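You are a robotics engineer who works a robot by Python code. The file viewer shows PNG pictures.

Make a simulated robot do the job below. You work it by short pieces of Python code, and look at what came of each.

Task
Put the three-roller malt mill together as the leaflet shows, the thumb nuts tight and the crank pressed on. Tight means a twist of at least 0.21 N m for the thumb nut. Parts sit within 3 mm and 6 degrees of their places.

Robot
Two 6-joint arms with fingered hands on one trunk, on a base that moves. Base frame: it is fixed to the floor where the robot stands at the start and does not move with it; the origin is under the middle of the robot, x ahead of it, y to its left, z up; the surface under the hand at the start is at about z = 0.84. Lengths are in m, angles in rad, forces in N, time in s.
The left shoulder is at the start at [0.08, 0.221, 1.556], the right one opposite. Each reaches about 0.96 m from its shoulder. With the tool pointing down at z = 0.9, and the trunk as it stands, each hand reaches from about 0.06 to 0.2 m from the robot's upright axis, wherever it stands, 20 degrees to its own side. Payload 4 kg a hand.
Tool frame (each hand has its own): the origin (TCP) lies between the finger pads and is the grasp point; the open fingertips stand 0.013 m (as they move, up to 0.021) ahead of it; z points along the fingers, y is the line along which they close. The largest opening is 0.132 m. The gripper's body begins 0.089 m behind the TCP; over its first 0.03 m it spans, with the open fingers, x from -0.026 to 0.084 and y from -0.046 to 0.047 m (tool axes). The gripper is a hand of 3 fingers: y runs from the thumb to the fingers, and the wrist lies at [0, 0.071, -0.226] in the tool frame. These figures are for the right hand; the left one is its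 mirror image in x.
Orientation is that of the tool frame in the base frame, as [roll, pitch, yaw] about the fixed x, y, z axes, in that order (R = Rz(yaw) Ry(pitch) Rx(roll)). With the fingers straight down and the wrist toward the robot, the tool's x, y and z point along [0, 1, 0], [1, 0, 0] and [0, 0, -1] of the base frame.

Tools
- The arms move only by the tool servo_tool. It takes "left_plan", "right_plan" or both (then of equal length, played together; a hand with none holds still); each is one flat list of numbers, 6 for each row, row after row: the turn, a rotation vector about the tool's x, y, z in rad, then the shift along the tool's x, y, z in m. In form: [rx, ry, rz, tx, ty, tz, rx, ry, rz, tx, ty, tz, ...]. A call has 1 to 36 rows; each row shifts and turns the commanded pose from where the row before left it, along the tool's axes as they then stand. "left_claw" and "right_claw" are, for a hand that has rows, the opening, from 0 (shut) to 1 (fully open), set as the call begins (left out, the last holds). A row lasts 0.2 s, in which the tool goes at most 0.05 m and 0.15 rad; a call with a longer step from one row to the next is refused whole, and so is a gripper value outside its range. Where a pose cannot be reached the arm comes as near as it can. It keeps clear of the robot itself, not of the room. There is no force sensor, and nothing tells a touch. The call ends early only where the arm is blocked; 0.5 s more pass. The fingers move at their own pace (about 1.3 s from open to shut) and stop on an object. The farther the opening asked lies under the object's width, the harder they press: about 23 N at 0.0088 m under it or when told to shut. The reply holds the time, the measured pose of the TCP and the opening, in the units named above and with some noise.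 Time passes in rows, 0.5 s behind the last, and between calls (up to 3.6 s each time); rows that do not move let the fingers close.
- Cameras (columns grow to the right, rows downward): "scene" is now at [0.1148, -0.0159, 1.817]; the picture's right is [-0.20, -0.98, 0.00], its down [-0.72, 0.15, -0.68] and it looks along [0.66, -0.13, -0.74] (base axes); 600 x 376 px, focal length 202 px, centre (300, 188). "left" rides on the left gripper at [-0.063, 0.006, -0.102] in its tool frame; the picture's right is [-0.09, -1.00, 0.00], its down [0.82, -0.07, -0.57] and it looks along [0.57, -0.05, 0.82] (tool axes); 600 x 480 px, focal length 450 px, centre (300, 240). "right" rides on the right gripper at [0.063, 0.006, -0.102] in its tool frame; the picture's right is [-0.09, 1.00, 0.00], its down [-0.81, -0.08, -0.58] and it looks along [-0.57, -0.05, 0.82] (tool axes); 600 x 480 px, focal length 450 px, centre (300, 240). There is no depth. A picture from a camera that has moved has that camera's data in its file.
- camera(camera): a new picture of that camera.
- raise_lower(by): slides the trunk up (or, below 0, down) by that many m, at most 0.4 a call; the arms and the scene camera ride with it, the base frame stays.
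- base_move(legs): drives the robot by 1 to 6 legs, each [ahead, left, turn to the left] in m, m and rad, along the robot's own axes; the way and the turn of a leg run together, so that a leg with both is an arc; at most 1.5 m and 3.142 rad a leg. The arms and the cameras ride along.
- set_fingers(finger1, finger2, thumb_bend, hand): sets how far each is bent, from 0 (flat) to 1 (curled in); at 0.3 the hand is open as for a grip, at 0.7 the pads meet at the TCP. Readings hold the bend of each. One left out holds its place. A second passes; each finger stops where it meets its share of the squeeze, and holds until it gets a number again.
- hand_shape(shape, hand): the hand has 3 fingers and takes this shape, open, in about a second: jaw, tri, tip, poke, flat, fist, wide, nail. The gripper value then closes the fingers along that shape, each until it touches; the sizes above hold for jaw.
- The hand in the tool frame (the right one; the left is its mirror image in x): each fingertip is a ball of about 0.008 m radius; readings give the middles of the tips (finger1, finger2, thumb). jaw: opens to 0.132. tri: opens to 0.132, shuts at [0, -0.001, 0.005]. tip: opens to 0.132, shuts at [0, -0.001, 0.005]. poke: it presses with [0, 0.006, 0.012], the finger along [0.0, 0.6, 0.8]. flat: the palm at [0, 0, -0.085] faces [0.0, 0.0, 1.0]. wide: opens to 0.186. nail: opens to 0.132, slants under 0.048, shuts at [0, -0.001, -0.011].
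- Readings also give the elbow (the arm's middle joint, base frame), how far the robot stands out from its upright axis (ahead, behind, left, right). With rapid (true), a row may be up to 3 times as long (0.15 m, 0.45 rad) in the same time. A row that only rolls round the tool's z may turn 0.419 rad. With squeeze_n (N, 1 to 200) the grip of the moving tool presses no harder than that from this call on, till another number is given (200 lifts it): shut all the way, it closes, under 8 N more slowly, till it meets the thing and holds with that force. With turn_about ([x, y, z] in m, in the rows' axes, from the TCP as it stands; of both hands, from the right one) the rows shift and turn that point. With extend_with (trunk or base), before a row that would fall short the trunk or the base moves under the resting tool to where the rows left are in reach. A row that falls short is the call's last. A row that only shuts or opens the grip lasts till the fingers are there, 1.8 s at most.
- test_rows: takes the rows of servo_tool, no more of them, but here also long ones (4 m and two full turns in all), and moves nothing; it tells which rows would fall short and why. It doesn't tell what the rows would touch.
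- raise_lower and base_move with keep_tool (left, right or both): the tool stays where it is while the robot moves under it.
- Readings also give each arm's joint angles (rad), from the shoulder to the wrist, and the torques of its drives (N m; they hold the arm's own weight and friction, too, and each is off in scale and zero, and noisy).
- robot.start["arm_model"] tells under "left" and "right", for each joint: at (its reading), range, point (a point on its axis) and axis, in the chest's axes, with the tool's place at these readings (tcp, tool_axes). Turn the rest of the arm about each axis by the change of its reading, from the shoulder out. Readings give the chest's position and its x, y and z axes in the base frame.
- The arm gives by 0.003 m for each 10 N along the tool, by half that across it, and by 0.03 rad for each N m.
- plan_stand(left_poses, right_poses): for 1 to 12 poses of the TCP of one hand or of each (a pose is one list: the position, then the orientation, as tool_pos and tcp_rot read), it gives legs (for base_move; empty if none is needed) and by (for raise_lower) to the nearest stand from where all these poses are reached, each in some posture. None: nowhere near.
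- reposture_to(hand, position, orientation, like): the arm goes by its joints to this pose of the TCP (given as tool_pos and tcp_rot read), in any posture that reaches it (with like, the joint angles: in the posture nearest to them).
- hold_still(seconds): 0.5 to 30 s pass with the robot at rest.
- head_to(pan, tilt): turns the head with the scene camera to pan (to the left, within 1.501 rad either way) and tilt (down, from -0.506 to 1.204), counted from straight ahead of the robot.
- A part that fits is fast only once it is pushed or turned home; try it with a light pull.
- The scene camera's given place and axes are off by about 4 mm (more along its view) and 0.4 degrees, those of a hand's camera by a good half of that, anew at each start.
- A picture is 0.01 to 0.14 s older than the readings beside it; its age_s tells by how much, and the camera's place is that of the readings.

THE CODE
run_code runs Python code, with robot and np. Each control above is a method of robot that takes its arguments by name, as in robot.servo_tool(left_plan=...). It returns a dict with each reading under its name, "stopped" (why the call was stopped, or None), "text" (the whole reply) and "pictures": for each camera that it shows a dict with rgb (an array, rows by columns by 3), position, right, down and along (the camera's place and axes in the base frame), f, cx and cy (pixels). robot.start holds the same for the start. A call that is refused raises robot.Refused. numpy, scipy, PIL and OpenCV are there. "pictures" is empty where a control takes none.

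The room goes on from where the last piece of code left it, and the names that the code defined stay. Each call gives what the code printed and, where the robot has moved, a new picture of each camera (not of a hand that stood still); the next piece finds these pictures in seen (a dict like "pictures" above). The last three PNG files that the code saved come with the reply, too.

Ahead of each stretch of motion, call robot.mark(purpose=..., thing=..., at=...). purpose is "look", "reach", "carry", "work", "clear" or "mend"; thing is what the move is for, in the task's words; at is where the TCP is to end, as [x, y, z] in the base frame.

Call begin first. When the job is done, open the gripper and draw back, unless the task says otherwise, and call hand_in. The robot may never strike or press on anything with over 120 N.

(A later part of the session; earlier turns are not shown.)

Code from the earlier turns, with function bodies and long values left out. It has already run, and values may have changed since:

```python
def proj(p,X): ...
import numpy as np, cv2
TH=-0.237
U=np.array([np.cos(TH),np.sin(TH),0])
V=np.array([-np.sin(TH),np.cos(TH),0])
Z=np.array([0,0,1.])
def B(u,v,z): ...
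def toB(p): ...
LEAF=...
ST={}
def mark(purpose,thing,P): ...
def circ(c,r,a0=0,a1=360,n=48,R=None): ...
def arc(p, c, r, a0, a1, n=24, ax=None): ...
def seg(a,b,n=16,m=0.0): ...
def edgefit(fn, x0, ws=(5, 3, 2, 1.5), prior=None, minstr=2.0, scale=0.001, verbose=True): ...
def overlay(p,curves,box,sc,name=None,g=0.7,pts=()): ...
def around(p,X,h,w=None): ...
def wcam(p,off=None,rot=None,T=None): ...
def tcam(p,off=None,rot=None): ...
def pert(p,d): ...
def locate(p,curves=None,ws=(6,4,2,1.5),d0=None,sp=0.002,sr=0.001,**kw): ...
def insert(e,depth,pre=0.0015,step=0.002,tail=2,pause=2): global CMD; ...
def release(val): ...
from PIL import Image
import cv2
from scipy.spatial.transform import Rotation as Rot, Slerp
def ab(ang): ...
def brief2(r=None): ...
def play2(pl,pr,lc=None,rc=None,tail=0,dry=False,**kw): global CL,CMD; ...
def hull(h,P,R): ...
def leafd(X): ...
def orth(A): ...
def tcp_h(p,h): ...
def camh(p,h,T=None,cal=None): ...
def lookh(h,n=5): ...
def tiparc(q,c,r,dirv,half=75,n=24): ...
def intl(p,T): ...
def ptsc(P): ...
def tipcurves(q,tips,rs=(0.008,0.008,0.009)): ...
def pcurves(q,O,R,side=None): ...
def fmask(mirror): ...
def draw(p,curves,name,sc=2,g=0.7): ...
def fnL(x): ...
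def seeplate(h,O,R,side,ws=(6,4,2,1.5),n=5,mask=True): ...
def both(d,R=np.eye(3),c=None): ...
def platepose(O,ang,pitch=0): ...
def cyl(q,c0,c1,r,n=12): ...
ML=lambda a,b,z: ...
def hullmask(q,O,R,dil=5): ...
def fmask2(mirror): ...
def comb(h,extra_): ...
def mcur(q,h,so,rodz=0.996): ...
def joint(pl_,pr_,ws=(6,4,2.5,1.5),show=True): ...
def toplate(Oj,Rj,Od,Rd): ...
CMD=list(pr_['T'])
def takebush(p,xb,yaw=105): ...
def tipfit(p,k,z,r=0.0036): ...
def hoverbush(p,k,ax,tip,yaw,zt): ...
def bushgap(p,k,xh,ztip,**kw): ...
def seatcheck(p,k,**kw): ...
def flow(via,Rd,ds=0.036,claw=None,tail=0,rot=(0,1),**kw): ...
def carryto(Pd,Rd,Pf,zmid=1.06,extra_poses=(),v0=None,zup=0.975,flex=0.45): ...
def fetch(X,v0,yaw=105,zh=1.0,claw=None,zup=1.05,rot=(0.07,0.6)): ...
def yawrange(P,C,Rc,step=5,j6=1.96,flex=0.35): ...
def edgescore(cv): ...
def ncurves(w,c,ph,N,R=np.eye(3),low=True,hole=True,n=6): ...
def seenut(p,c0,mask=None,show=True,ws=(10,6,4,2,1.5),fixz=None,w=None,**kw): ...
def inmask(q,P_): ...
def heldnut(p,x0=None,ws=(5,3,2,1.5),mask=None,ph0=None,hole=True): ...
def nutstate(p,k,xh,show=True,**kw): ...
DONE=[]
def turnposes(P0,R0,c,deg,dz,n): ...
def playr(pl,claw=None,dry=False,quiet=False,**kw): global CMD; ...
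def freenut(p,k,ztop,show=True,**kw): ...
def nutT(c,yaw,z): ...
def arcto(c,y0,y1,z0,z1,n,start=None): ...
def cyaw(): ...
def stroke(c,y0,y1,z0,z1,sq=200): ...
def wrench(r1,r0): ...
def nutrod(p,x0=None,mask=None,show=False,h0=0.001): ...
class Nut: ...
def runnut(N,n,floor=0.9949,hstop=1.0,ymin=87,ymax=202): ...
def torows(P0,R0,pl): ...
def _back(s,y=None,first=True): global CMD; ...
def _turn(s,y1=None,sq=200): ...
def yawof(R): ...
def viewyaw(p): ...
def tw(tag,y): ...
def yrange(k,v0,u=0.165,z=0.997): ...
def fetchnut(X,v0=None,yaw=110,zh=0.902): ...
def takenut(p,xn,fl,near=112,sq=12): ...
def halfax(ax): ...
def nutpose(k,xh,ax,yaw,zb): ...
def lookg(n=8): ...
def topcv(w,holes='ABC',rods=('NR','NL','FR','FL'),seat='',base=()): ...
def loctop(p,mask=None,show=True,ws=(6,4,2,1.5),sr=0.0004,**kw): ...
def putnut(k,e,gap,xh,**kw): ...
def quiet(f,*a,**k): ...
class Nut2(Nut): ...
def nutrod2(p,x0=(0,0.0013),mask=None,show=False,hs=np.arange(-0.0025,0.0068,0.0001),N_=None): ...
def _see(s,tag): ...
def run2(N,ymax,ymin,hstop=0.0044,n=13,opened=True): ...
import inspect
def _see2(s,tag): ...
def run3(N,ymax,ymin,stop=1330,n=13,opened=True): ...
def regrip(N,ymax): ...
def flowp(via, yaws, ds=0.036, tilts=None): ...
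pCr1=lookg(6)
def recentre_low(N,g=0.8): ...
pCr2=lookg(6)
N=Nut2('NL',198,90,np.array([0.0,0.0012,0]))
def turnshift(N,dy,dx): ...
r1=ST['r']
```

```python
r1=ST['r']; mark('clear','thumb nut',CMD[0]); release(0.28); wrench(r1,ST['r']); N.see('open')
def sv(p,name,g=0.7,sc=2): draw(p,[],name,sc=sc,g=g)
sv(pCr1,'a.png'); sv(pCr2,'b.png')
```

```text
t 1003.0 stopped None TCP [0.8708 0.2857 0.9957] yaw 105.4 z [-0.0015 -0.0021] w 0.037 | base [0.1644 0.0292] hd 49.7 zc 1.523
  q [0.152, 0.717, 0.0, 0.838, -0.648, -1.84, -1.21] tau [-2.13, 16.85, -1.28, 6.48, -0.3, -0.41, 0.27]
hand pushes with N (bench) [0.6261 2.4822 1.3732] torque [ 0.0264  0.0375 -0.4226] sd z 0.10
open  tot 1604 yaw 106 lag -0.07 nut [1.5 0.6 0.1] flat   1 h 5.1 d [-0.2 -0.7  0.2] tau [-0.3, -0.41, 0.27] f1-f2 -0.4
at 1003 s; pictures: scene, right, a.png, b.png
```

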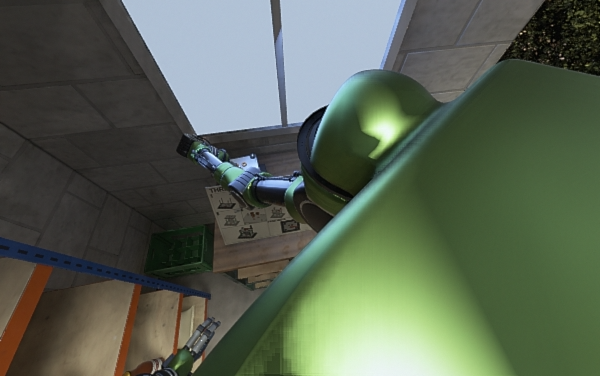

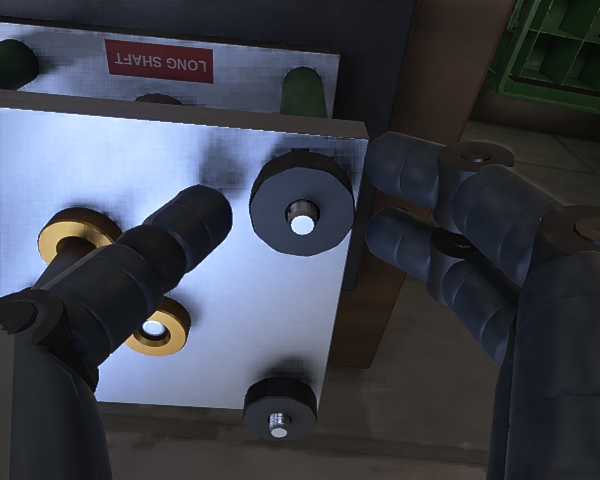

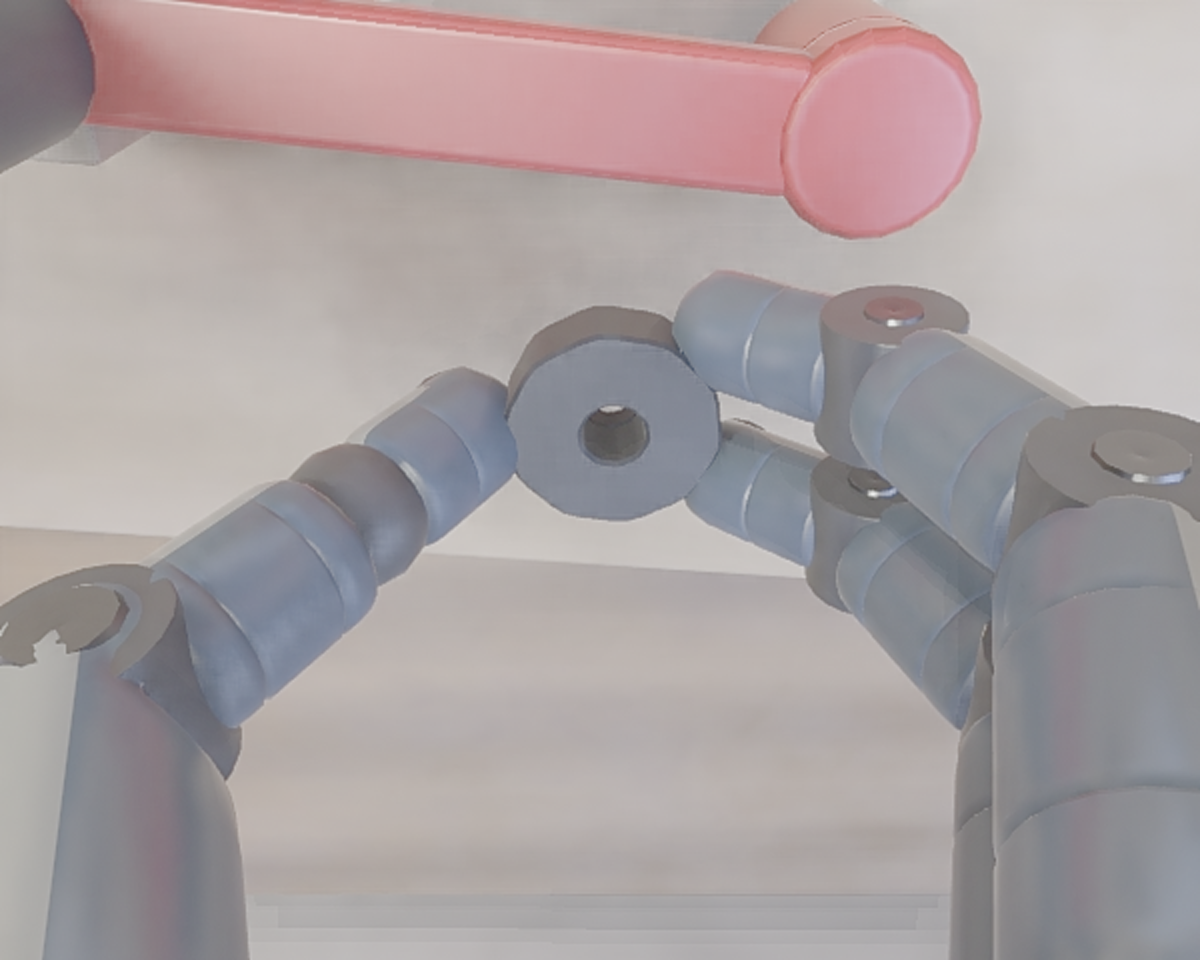

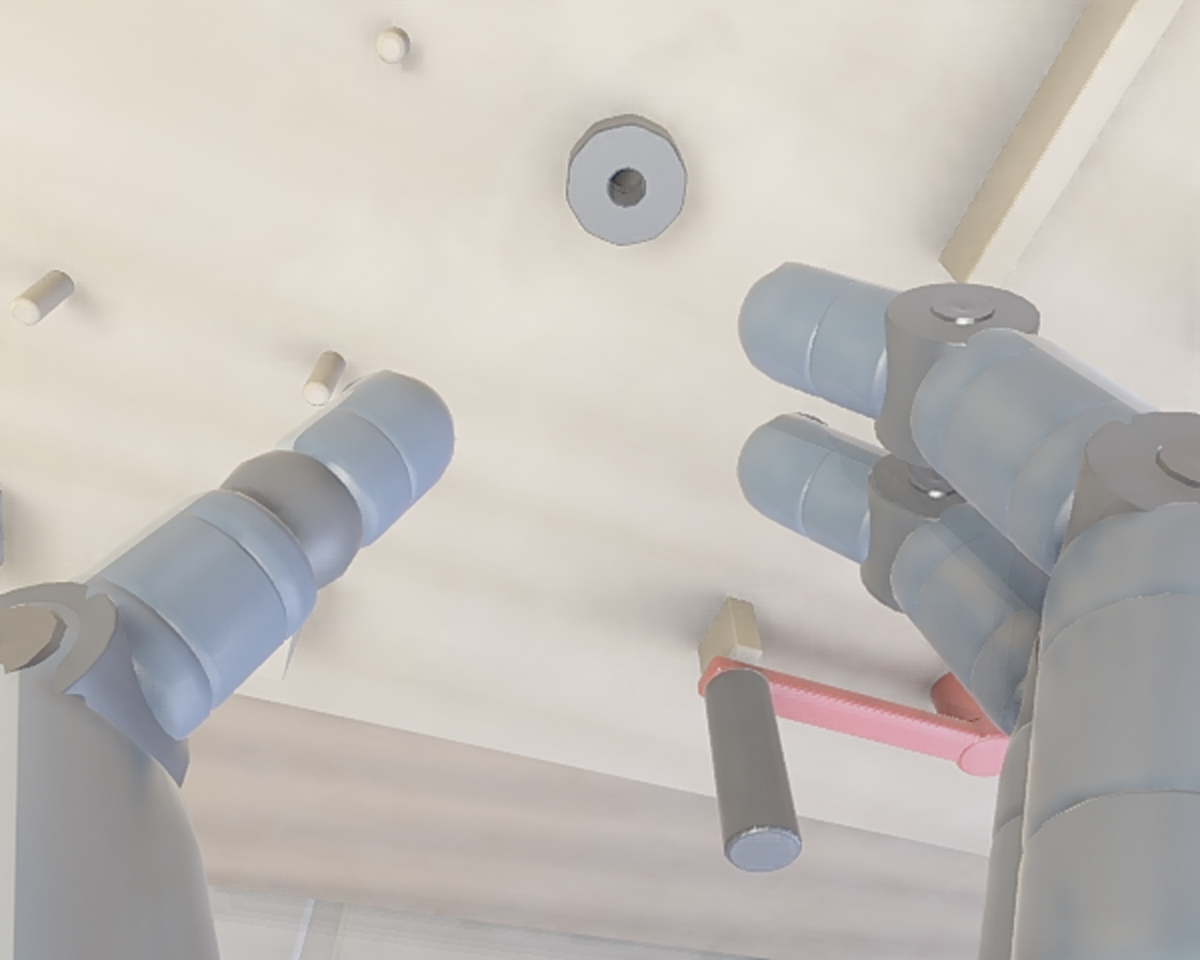

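```python
DONE.append('NL'); import os
print(sorted(os.listdir('.'))[:120])
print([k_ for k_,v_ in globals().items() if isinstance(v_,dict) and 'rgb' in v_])
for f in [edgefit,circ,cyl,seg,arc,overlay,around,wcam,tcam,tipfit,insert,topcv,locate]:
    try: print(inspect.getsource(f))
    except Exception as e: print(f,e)
```

```text
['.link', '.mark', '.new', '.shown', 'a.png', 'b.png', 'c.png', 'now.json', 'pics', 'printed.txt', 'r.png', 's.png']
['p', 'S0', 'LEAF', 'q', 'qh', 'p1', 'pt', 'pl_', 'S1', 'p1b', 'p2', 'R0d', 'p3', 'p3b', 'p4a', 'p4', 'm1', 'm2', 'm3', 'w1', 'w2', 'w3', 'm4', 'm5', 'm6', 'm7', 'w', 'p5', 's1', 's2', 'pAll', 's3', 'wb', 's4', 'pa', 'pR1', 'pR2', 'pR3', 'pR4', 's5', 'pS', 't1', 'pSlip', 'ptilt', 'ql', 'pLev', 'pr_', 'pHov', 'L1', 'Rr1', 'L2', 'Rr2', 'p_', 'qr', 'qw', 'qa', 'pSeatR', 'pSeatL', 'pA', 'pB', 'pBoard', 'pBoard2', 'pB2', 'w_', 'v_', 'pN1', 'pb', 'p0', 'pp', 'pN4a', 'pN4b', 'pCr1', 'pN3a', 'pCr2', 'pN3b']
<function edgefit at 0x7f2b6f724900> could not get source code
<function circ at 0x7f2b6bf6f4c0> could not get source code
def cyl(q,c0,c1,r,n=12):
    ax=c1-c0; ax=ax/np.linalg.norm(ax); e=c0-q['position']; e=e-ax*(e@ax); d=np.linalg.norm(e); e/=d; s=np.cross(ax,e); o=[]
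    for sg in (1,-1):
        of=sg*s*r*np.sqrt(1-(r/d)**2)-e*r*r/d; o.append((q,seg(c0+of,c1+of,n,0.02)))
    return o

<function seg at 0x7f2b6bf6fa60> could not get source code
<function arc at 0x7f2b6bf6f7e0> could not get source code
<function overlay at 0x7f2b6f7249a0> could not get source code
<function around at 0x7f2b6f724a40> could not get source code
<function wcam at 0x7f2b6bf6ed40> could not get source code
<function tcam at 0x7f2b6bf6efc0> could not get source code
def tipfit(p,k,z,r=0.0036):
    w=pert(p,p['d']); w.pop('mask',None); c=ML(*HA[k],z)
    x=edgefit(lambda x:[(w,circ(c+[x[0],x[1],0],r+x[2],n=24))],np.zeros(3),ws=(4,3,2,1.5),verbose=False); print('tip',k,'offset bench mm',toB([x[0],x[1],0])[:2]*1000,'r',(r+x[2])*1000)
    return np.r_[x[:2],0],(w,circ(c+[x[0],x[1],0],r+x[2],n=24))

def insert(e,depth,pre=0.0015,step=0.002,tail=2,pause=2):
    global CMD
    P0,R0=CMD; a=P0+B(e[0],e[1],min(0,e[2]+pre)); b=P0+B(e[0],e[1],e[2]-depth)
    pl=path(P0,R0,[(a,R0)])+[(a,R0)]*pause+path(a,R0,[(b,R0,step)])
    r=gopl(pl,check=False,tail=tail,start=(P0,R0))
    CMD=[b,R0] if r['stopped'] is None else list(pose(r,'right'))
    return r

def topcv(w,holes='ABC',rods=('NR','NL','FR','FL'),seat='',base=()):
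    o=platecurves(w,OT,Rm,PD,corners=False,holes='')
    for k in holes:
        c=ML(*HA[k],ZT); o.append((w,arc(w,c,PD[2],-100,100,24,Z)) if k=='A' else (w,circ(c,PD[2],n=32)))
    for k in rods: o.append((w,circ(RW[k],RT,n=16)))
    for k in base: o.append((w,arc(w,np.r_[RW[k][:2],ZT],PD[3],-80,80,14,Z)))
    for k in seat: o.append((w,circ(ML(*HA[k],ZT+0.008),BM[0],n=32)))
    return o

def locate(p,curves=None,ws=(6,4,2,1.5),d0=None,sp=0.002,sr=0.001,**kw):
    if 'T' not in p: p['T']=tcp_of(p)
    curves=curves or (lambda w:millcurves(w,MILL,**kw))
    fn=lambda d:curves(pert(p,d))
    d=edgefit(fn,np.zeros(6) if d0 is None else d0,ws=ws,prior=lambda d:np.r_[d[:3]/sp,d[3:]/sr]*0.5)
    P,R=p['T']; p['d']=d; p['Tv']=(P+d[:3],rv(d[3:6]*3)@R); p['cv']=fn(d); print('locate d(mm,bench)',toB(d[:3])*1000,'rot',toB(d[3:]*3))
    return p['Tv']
at 1003 s; pictures: none, as the robot has not moved
```

```python
print(LEAF['rgb'].shape, [k_ for k_ in LEAF]); print(len(os.listdir('pics')), sorted(os.listdir('pics'))[:10], sorted(os.listdir('pics'))[-6:])
def rectleaf(pp,s0=0,s1=1,v0=0.331,v1=-0.089,ppm=3600):
    e=np.array([0.747-0.592,1.102-0.843]); L=np.linalg.norm(e)
    vs=np.linspace(v0,v1,int(abs(v1-v0)*ppm)); ss=np.linspace(s1,s0,int(abs(s1-s0)*L*ppm)); VV,SS=np.meshgrid(vs,ss)
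    X=(0.592+SS*e[0])[...,None]*U+VV[...,None]*V+(0.843+SS*e[1])[...,None]*Z
    u=proj(pp,X); im=cv2.remap(np.asarray(pp['rgb'],np.float32),(u[...,0]-0.5).astype(np.float32),(u[...,1]-0.5).astype(np.float32),cv2.INTER_CUBIC)
    return (255*np.clip(im/np.percentile(im,99.5),0,1)**0.8).astype(np.uint8)
Image.fromarray(rectleaf(LEAF)).save('a.png')
pl8=robot.camera(camera='left')['pictures']['left']
Image.fromarray(rectleaf(pl8)).save('b.png')
```

```text
(480, 600, 3) ['position', 'right', 'down', 'along', 'f', 'cx', 'cy', 'age_s', 'rgb']
4496 ['000_left.json', '000_left.png', '000_right.json', '000_right.png', '000_scene.json', '000_scene.png', '001_left.json', '001_left.png', '001_right.json', '001_right.png'] ['996_left.json', '996_left.png', '996_right.json', '996_right.png', '996_scene.json', '996_scene.png']
at 1003 s; pictures: a.png, b.png
```

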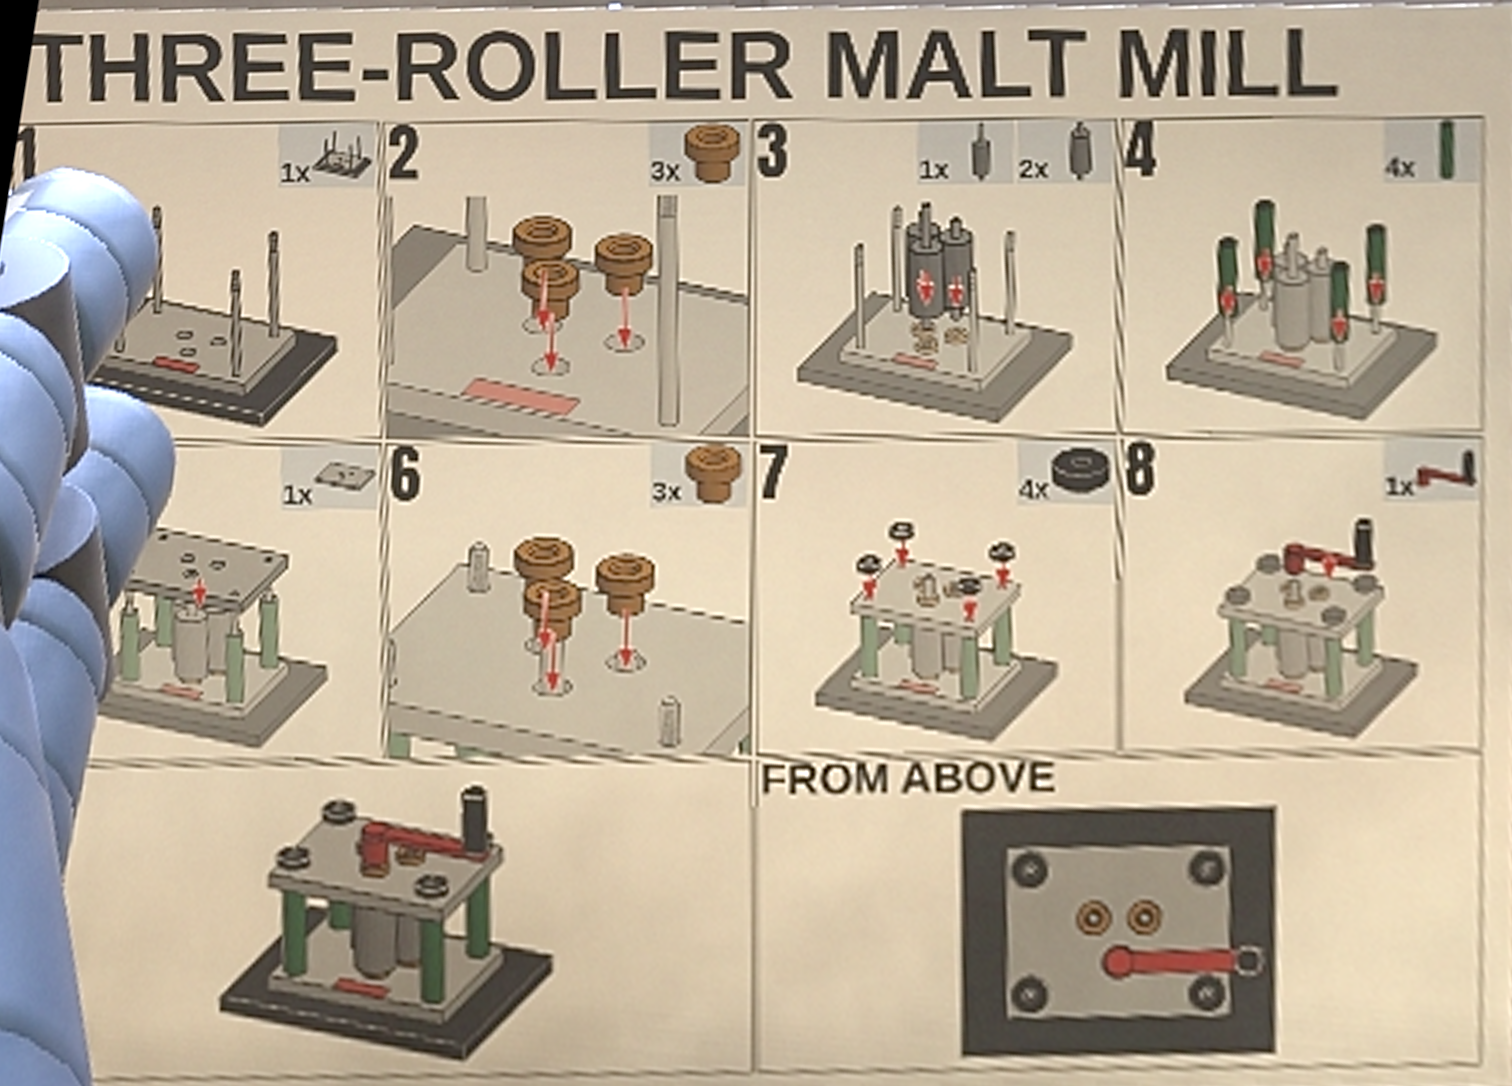

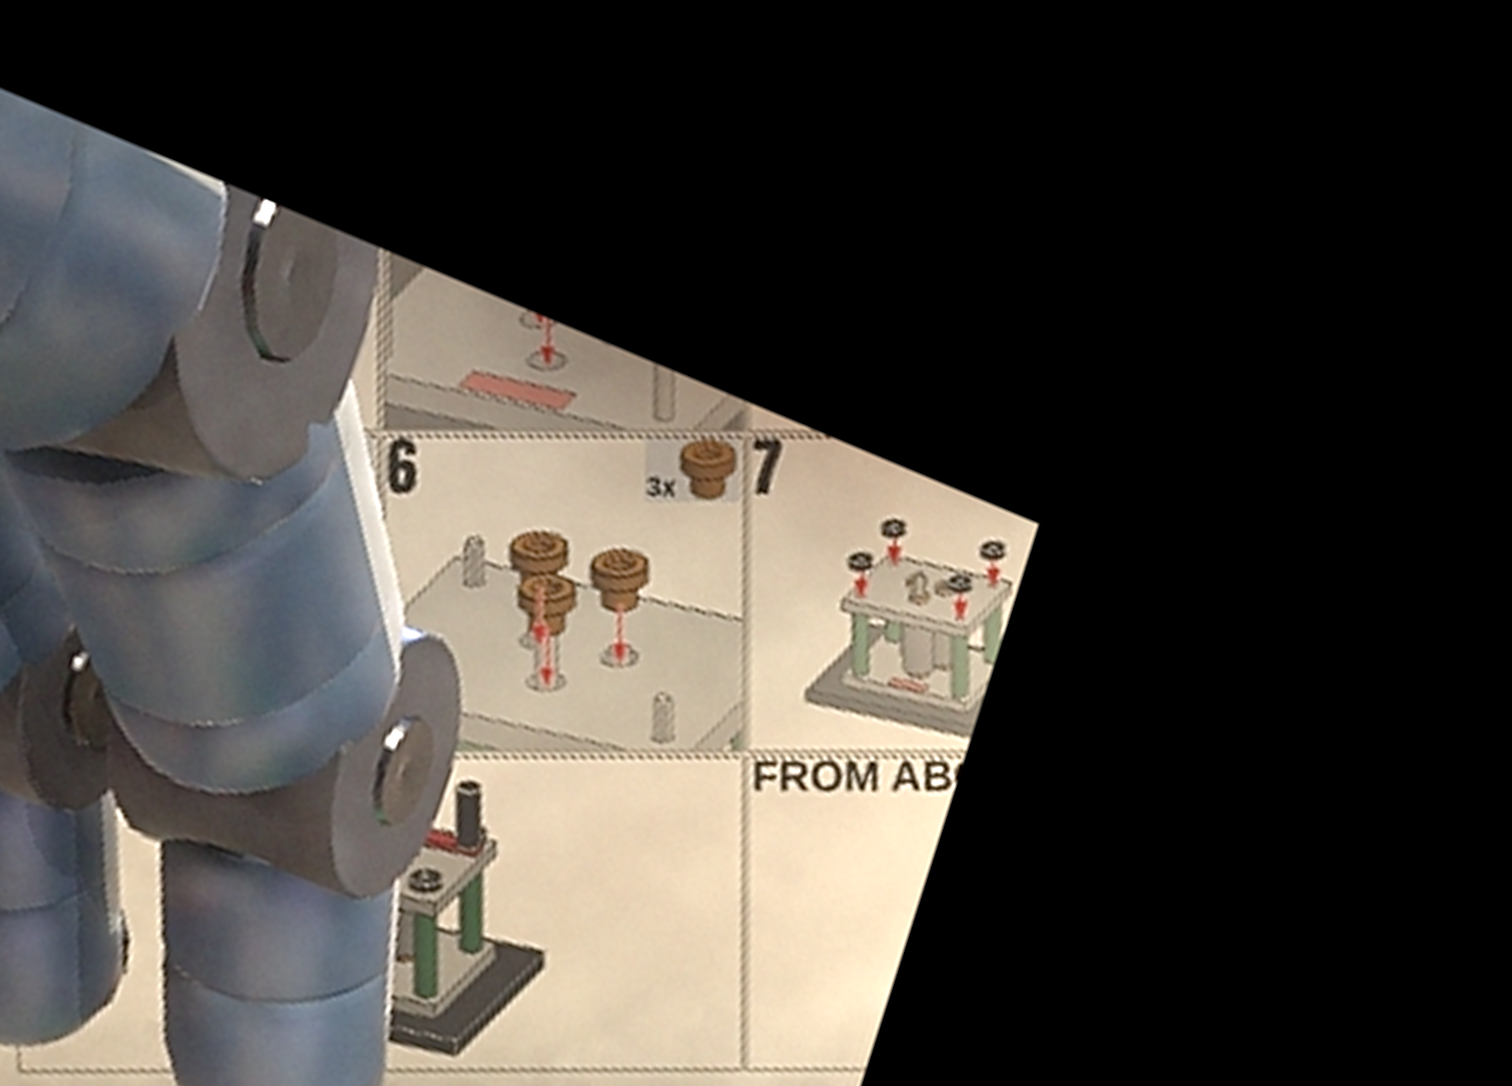

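```python
cx_=B(0.867,-0.43,0.895); tiles=[]; names=[]
for nm in ['pAll','pBoard','pBoard2','pHov','Rr2','Rr1','pN1','pB2','L1','L2','pCr2','pN3a','pLev','pS','pR1','pR2','pR3','pR4','pA','pB','pb','p0','pp','pa']:
    pp_=globals()[nm]
    try: w_=wcam(pp_) if 'T' in pp_ or 'tcp' in pp_ else pp_
    except Exception as e: w_=pp_
    u=proj(w_,cx_).ravel(); d=(cx_-w_['position'])@w_['along']
    if d>0.02 and 20<u[0]<580 and 20<u[1]<460:
        print(nm,u.round(),round(d,3),toB(w_['position'])); s=int(450*0.085/d)
        im=np.asarray(pp_['rgb'],np.float32); M=np.array([[400/(2*s),0,200-u[0]*400/(2*s)],[0,400/(2*s),200-u[1]*400/(2*s)]])
        t=cv2.warpAffine(im,M,(400,400),flags=cv2.INTER_CUBIC); t=(255*np.clip(t/255,0,1)**0.7).astype(np.uint8).copy(); cv2.putText(t,nm,(5,20),0,0.7,(255,255,0),2); tiles.append(t); names.append(nm)
while len(tiles)%4: tiles.append(np.zeros((400,400,3),np.uint8))
Image.fromarray(np.vstack([np.hstack(tiles[i:i+4]) for i in range(0,len(tiles),4)])).save('a.png')
```

```text
pBoard [235. 170.] 0.287 [ 0.7333 -0.4122  1.1555]
pBoard2 [246. 180.] 0.292 [ 0.7277 -0.4159  1.1566]
pHov [359. 358.] 0.297 [ 0.6175 -0.5729  1.0097]
Rr2 [346. 374.] 0.29 [ 0.619  -0.5632  1.0106]
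Rr1 [346. 376.] 0.289 [ 0.6189 -0.5624  1.0098]
pN1 [295. 367.] 0.169 [ 0.7329 -0.4509  1.0064]
pCr2 [432. 365.] 0.298 [ 0.6579 -0.5753  1.0915]
pN3a [432. 365.] 0.298 [ 0.6579 -0.5753  1.0915]
pB [574.  47.] 0.684 [0.9926 0.3992 1.0452]
at 1003 s; pictures: a.png
```

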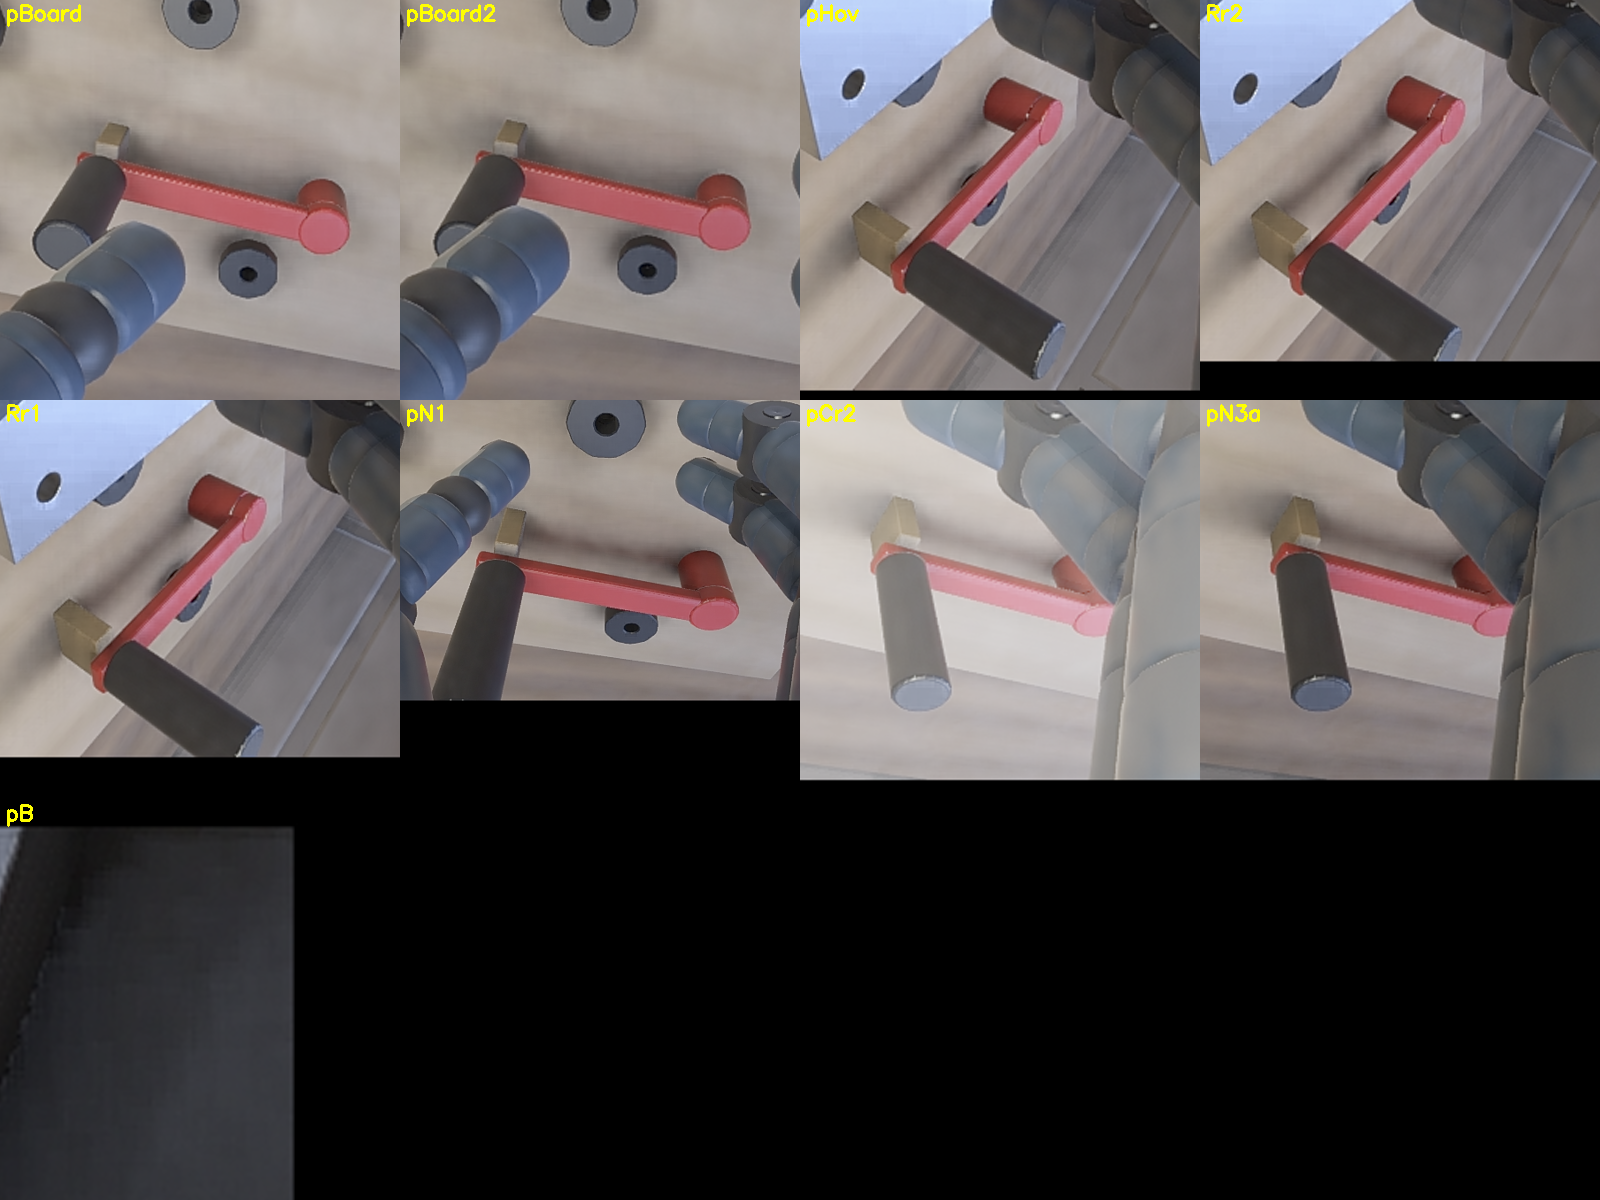

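```python
def untile(nm,x,y):
    w_=wcam(globals()[nm]); u=proj(w_,cx_).ravel(); d=(cx_-w_['position'])@w_['along']; s=int(450*0.085/d); return w_,u+(np.array([x,y])-200)*(2*s)/400+0.5
def tri(obs):
    A_=np.zeros((3,3)); b_=np.zeros(3)
    for w_,u in obs:
        d=w_['along']+w_['right']*(u[0]-w_['cx'])/w_['f']+w_['down']*(u[1]-w_['cy'])/w_['f']; d/=np.linalg.norm(d); M=np.eye(3)-np.outer(d,d); A_+=M; b_+=M@w_['position']
    X=np.linalg.solve(A_,b_); print(toB(X),[np.round(proj(w_,X).ravel()-u,1) for w_,u in obs]); return X
hubT=tri([untile('pBoard',324,231),untile('pHov',248,122),untile('pN1',313,212),(wcam(pCr1),np.array([441,66.]))])
hanT=tri([untile('pBoard',62,243),untile('pHov',248,350),untile('pCr2',121,294)])
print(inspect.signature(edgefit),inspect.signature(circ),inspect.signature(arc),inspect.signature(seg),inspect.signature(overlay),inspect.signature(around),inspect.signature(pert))
```

```text
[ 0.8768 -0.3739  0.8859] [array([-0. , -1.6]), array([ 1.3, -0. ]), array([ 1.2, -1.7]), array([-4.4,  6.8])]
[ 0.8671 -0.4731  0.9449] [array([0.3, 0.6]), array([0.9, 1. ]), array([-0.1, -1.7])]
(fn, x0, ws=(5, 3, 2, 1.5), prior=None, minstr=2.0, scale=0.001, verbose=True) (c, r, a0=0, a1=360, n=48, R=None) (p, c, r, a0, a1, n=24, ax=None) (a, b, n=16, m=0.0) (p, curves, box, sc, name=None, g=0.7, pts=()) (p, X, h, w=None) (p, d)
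at 1003 s; pictures: none, as the robot has not moved
```

```python
# crank frame: origin at hub top centre, x toward the handle, z up
CK=np.array([0.0115,0.030,0.008,0.001,0.007,0.100,0.010,0.059])  # hub r, hub height, arm half width, arm top below hub top, arm thickness, handle offset, handle r, handle top above hub top
def ccurves(w,O,R,K,parts='tbsakh',sarm=(0.016,0.086),n=1):
    rh,H,hw,da,ta,L,rk,hk=K; ex,ey,ez=R.T; o=[]; cam=w['position']
    if 't' in parts: o.append((w,circ(O,rh,40,320,30*n,R)))
    if 'b' in parts: o.append((w,arc(w,O-ez*H,rh,-70,70,12*n,ez)))
    if 's' in parts: o+=cyl(w,O-ez*0.012,O-ez*(H-0.002),rh,5*n)
    if 'a' in parts:
        sg=np.sign((cam-O)@ey)
        o.append((w,seg(O+ex*sarm[0]-sg*ey*hw-ez*da,O+ex*sarm[1]-sg*ey*hw-ez*da,14*n)))
        o.append((w,seg(O+ex*sarm[0]+sg*ey*hw-ez*(da+ta),O+ex*sarm[1]+sg*ey*hw-ez*(da+ta),14*n)))
    if 'k' in parts: o+=cyl(w,O+ex*L+ez*0.004,O+ex*L+ez*(hk-0.003),rk,10*n)
    if 'h' in parts:
        c=O+ex*L+ez*hk; e=cam-c; e-=ez*(e@ez); e/=np.linalg.norm(e); R2=np.stack([-e,np.cross(ez,-e),ez],1); o.append((w,circ(c,rk,-75,75,14*n,R2)))
    return o
Rz_=lambda a:Rot.from_rotvec([0,0,a]).as_matrix()
a0=np.arctan2(*(hanT-hubT)[[1,0]]); views=[('pBoard','tbsak'),('pHov','tbsakh'),('pN1','tbsak'),('pCr2','akh'),('pCr1','ta')]
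def camd(nm,d):
    w_=dict(wcam(globals()[nm])); w_.pop('mask',None); w_['position']=w_['position']+d; return w_
def fnc(x):
    O=hubT+x[:3]; R=Rz_(a0+x[3]*10); K=CK+x[4:12]; o=[]
    for i,(nm,pa_) in enumerate(views): o+=ccurves(camd(nm,x[12+3*i:15+3*i]),O,R,K,pa_,sarm=(0.016,0.07 if nm=='pCr1' else 0.084))
    return o
x=np.zeros(27); x[24:27]=0
x=edgefit(fnc,x,ws=(9,6,4,3,2,1.5),prior=lambda x:np.r_[x[12:]/0.0015*0.5,x[4:12]/0.004*0.5])
CO=hubT+x[:3]; CA=a0+x[3]*10; CK2=CK+x[4:12]; print(toB(CO),np.degrees(CA-TH),CK2*1000,x[12:].reshape(-1,3)*1000)
tiles=[]
for i,(nm,pa_) in enumerate(views):
    w_=camd(nm,x[12+3*i:15+3*i]); im=draw(w_,ccurves(w_,CO,Rz_(CA),CK2,'tbsakh'),'c.png',sc=3); u=proj(w_,cx_).ravel()*3; d=(cx_-w_['position'])@w_['along']; s=int(450*0.08/d*3)
    if nm=='pCr1': u=np.array([1200,300.]); s=500
    M=np.array([[600/(2*s),0,300-u[0]*600/(2*s)],[0,600/(2*s),300-u[1]*600/(2*s)]]); tiles.append(cv2.warpAffine(im,M,(600,600),flags=cv2.INTER_AREA))
tiles.append(np.zeros_like(tiles[0])); Image.fromarray(np.vstack([np.hstack(tiles[:3]),np.hstack(tiles[3:])])).save('c.png')
```

```text
edgefit n 426 med|r| 0.21 p90 0.69 sd(mm) [1.6  0.85 1.61 0.1  0.1  0.26 0.08 0.11 0.14 0.74 0.09 0.46 1.07 0.84 1.18 1.49 0.91 1.05 1.06 0.74 1.04 1.49 0.97 1.22 1.42 0.78 1.1 ]
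[ 0.8767 -0.3745  0.8882] -95.29358554514333 [11.712  30.9289  7.3058  0.2569  5.796  99.2548 10.818  55.9617] [[-0.7265 -0.1714  0.1898]
 [-1.1456 -0.5187  2.55  ]
 [-0.6536  0.2162  0.4896]
 [ 4.5611  0.758  -3.9049]
 [ 1.2438 -0.2111 -0.6619]]
at 1003 s; pictures: c.png
```

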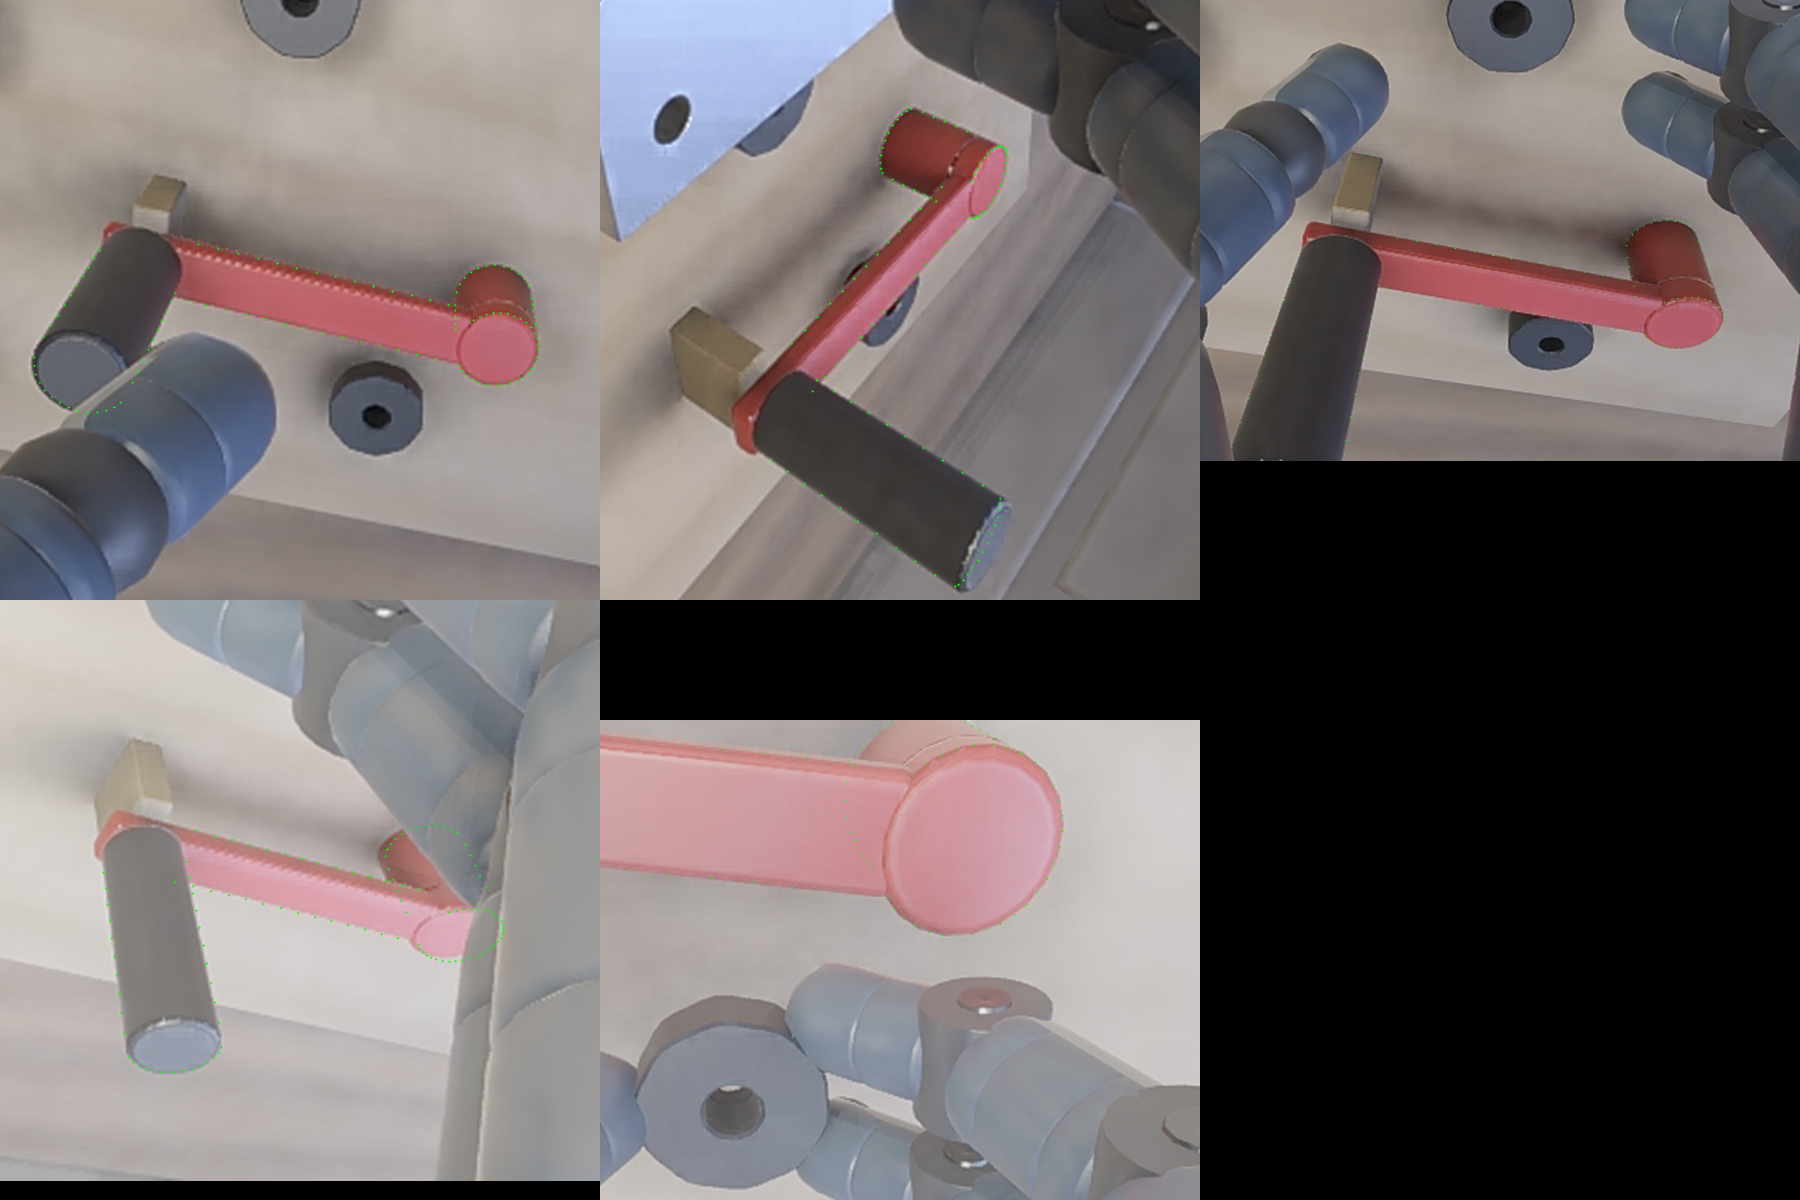

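```python
import linecache, re, types
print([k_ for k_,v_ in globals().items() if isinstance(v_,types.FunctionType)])
ks=sorted([k_ for k_ in linecache.cache if k_.startswith('code')],key=lambda s:int(re.sub(r'\D','',s) or 0)); print(ks[:3],len(ks))
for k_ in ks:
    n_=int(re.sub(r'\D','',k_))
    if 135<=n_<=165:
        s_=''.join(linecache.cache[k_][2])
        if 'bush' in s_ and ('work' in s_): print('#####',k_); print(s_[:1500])
```

```text
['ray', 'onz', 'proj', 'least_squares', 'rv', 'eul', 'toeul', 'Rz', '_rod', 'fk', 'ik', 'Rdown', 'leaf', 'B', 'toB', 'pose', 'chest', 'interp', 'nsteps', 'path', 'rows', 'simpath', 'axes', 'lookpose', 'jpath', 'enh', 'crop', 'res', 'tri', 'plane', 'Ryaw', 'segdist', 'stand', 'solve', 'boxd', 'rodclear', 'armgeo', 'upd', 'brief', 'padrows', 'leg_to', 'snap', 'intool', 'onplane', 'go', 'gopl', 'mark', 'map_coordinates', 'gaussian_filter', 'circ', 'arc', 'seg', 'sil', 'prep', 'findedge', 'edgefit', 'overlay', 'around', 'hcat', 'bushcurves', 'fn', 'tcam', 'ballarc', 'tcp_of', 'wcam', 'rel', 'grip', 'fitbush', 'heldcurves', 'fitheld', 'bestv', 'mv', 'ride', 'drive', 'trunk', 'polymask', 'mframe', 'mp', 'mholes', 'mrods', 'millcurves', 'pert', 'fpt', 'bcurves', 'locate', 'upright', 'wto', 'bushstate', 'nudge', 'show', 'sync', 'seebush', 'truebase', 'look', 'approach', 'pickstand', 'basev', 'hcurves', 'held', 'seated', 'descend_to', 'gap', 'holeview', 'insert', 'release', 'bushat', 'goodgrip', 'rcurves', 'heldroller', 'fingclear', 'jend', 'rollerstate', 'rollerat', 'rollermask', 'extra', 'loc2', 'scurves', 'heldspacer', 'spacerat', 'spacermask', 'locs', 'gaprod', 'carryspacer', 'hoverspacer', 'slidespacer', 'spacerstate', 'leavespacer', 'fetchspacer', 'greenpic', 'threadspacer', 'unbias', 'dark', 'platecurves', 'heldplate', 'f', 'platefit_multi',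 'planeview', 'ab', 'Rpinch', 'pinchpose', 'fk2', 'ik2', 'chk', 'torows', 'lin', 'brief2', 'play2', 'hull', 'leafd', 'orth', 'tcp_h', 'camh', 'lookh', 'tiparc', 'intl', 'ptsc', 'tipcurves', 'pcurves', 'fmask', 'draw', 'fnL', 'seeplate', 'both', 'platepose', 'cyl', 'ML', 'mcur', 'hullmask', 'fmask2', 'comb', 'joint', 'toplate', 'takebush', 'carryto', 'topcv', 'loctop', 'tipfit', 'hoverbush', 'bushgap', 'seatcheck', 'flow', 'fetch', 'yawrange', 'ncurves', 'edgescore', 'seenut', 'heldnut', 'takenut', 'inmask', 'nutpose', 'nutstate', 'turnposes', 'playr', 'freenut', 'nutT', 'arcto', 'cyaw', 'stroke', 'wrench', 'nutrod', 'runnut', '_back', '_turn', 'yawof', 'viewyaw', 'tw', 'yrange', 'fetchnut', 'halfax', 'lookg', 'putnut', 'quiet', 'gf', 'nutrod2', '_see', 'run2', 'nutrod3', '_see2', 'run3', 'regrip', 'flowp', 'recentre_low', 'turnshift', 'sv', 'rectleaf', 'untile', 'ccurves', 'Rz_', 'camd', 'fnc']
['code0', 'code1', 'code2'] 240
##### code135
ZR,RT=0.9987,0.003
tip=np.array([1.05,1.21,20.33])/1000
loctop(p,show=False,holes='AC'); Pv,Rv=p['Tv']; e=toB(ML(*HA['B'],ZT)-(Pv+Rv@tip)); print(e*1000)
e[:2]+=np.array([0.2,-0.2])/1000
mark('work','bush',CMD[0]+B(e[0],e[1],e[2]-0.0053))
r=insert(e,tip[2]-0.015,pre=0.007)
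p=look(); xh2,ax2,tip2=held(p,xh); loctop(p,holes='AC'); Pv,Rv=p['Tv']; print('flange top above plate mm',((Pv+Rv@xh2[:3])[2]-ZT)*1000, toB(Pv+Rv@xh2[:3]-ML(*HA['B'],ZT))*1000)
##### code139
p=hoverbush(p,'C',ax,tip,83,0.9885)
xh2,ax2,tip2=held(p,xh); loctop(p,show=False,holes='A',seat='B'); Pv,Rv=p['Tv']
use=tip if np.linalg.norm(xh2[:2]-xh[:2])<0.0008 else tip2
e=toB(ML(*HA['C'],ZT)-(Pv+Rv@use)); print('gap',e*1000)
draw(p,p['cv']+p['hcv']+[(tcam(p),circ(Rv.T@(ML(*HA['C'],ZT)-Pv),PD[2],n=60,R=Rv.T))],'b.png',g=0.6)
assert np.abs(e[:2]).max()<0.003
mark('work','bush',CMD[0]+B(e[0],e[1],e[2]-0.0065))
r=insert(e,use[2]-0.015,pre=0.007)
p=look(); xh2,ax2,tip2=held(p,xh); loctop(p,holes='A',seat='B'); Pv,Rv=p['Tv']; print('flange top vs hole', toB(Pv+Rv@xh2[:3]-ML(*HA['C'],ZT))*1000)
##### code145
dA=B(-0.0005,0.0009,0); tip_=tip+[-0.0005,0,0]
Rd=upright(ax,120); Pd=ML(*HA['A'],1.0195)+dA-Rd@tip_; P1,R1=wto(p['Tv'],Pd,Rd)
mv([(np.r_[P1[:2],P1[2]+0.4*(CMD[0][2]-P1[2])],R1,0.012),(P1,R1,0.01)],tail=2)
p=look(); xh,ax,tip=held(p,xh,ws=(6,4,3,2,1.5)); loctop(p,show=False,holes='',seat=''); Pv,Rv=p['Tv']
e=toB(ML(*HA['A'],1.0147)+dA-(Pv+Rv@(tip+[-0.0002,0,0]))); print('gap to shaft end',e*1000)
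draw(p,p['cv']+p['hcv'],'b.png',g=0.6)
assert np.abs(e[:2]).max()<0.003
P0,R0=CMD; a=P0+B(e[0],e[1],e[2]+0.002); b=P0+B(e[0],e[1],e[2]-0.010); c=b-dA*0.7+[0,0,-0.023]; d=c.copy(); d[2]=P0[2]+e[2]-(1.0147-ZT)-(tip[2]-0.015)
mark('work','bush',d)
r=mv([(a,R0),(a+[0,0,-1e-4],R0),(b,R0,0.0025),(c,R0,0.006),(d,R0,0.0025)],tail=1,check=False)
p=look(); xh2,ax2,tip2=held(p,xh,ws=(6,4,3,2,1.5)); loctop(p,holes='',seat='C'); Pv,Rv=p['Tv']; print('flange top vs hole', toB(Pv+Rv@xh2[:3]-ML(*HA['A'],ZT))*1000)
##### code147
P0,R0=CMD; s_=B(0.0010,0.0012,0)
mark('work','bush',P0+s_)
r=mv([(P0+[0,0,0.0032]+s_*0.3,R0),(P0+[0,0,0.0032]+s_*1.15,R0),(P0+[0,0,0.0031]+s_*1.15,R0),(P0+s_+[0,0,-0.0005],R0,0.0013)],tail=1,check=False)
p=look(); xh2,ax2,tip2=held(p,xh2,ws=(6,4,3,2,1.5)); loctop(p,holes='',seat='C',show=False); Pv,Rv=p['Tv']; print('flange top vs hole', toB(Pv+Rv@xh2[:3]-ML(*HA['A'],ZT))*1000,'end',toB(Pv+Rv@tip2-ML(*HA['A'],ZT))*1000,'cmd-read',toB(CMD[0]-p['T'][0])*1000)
at 1003 s; pictures: none, as the robot has not moved
```

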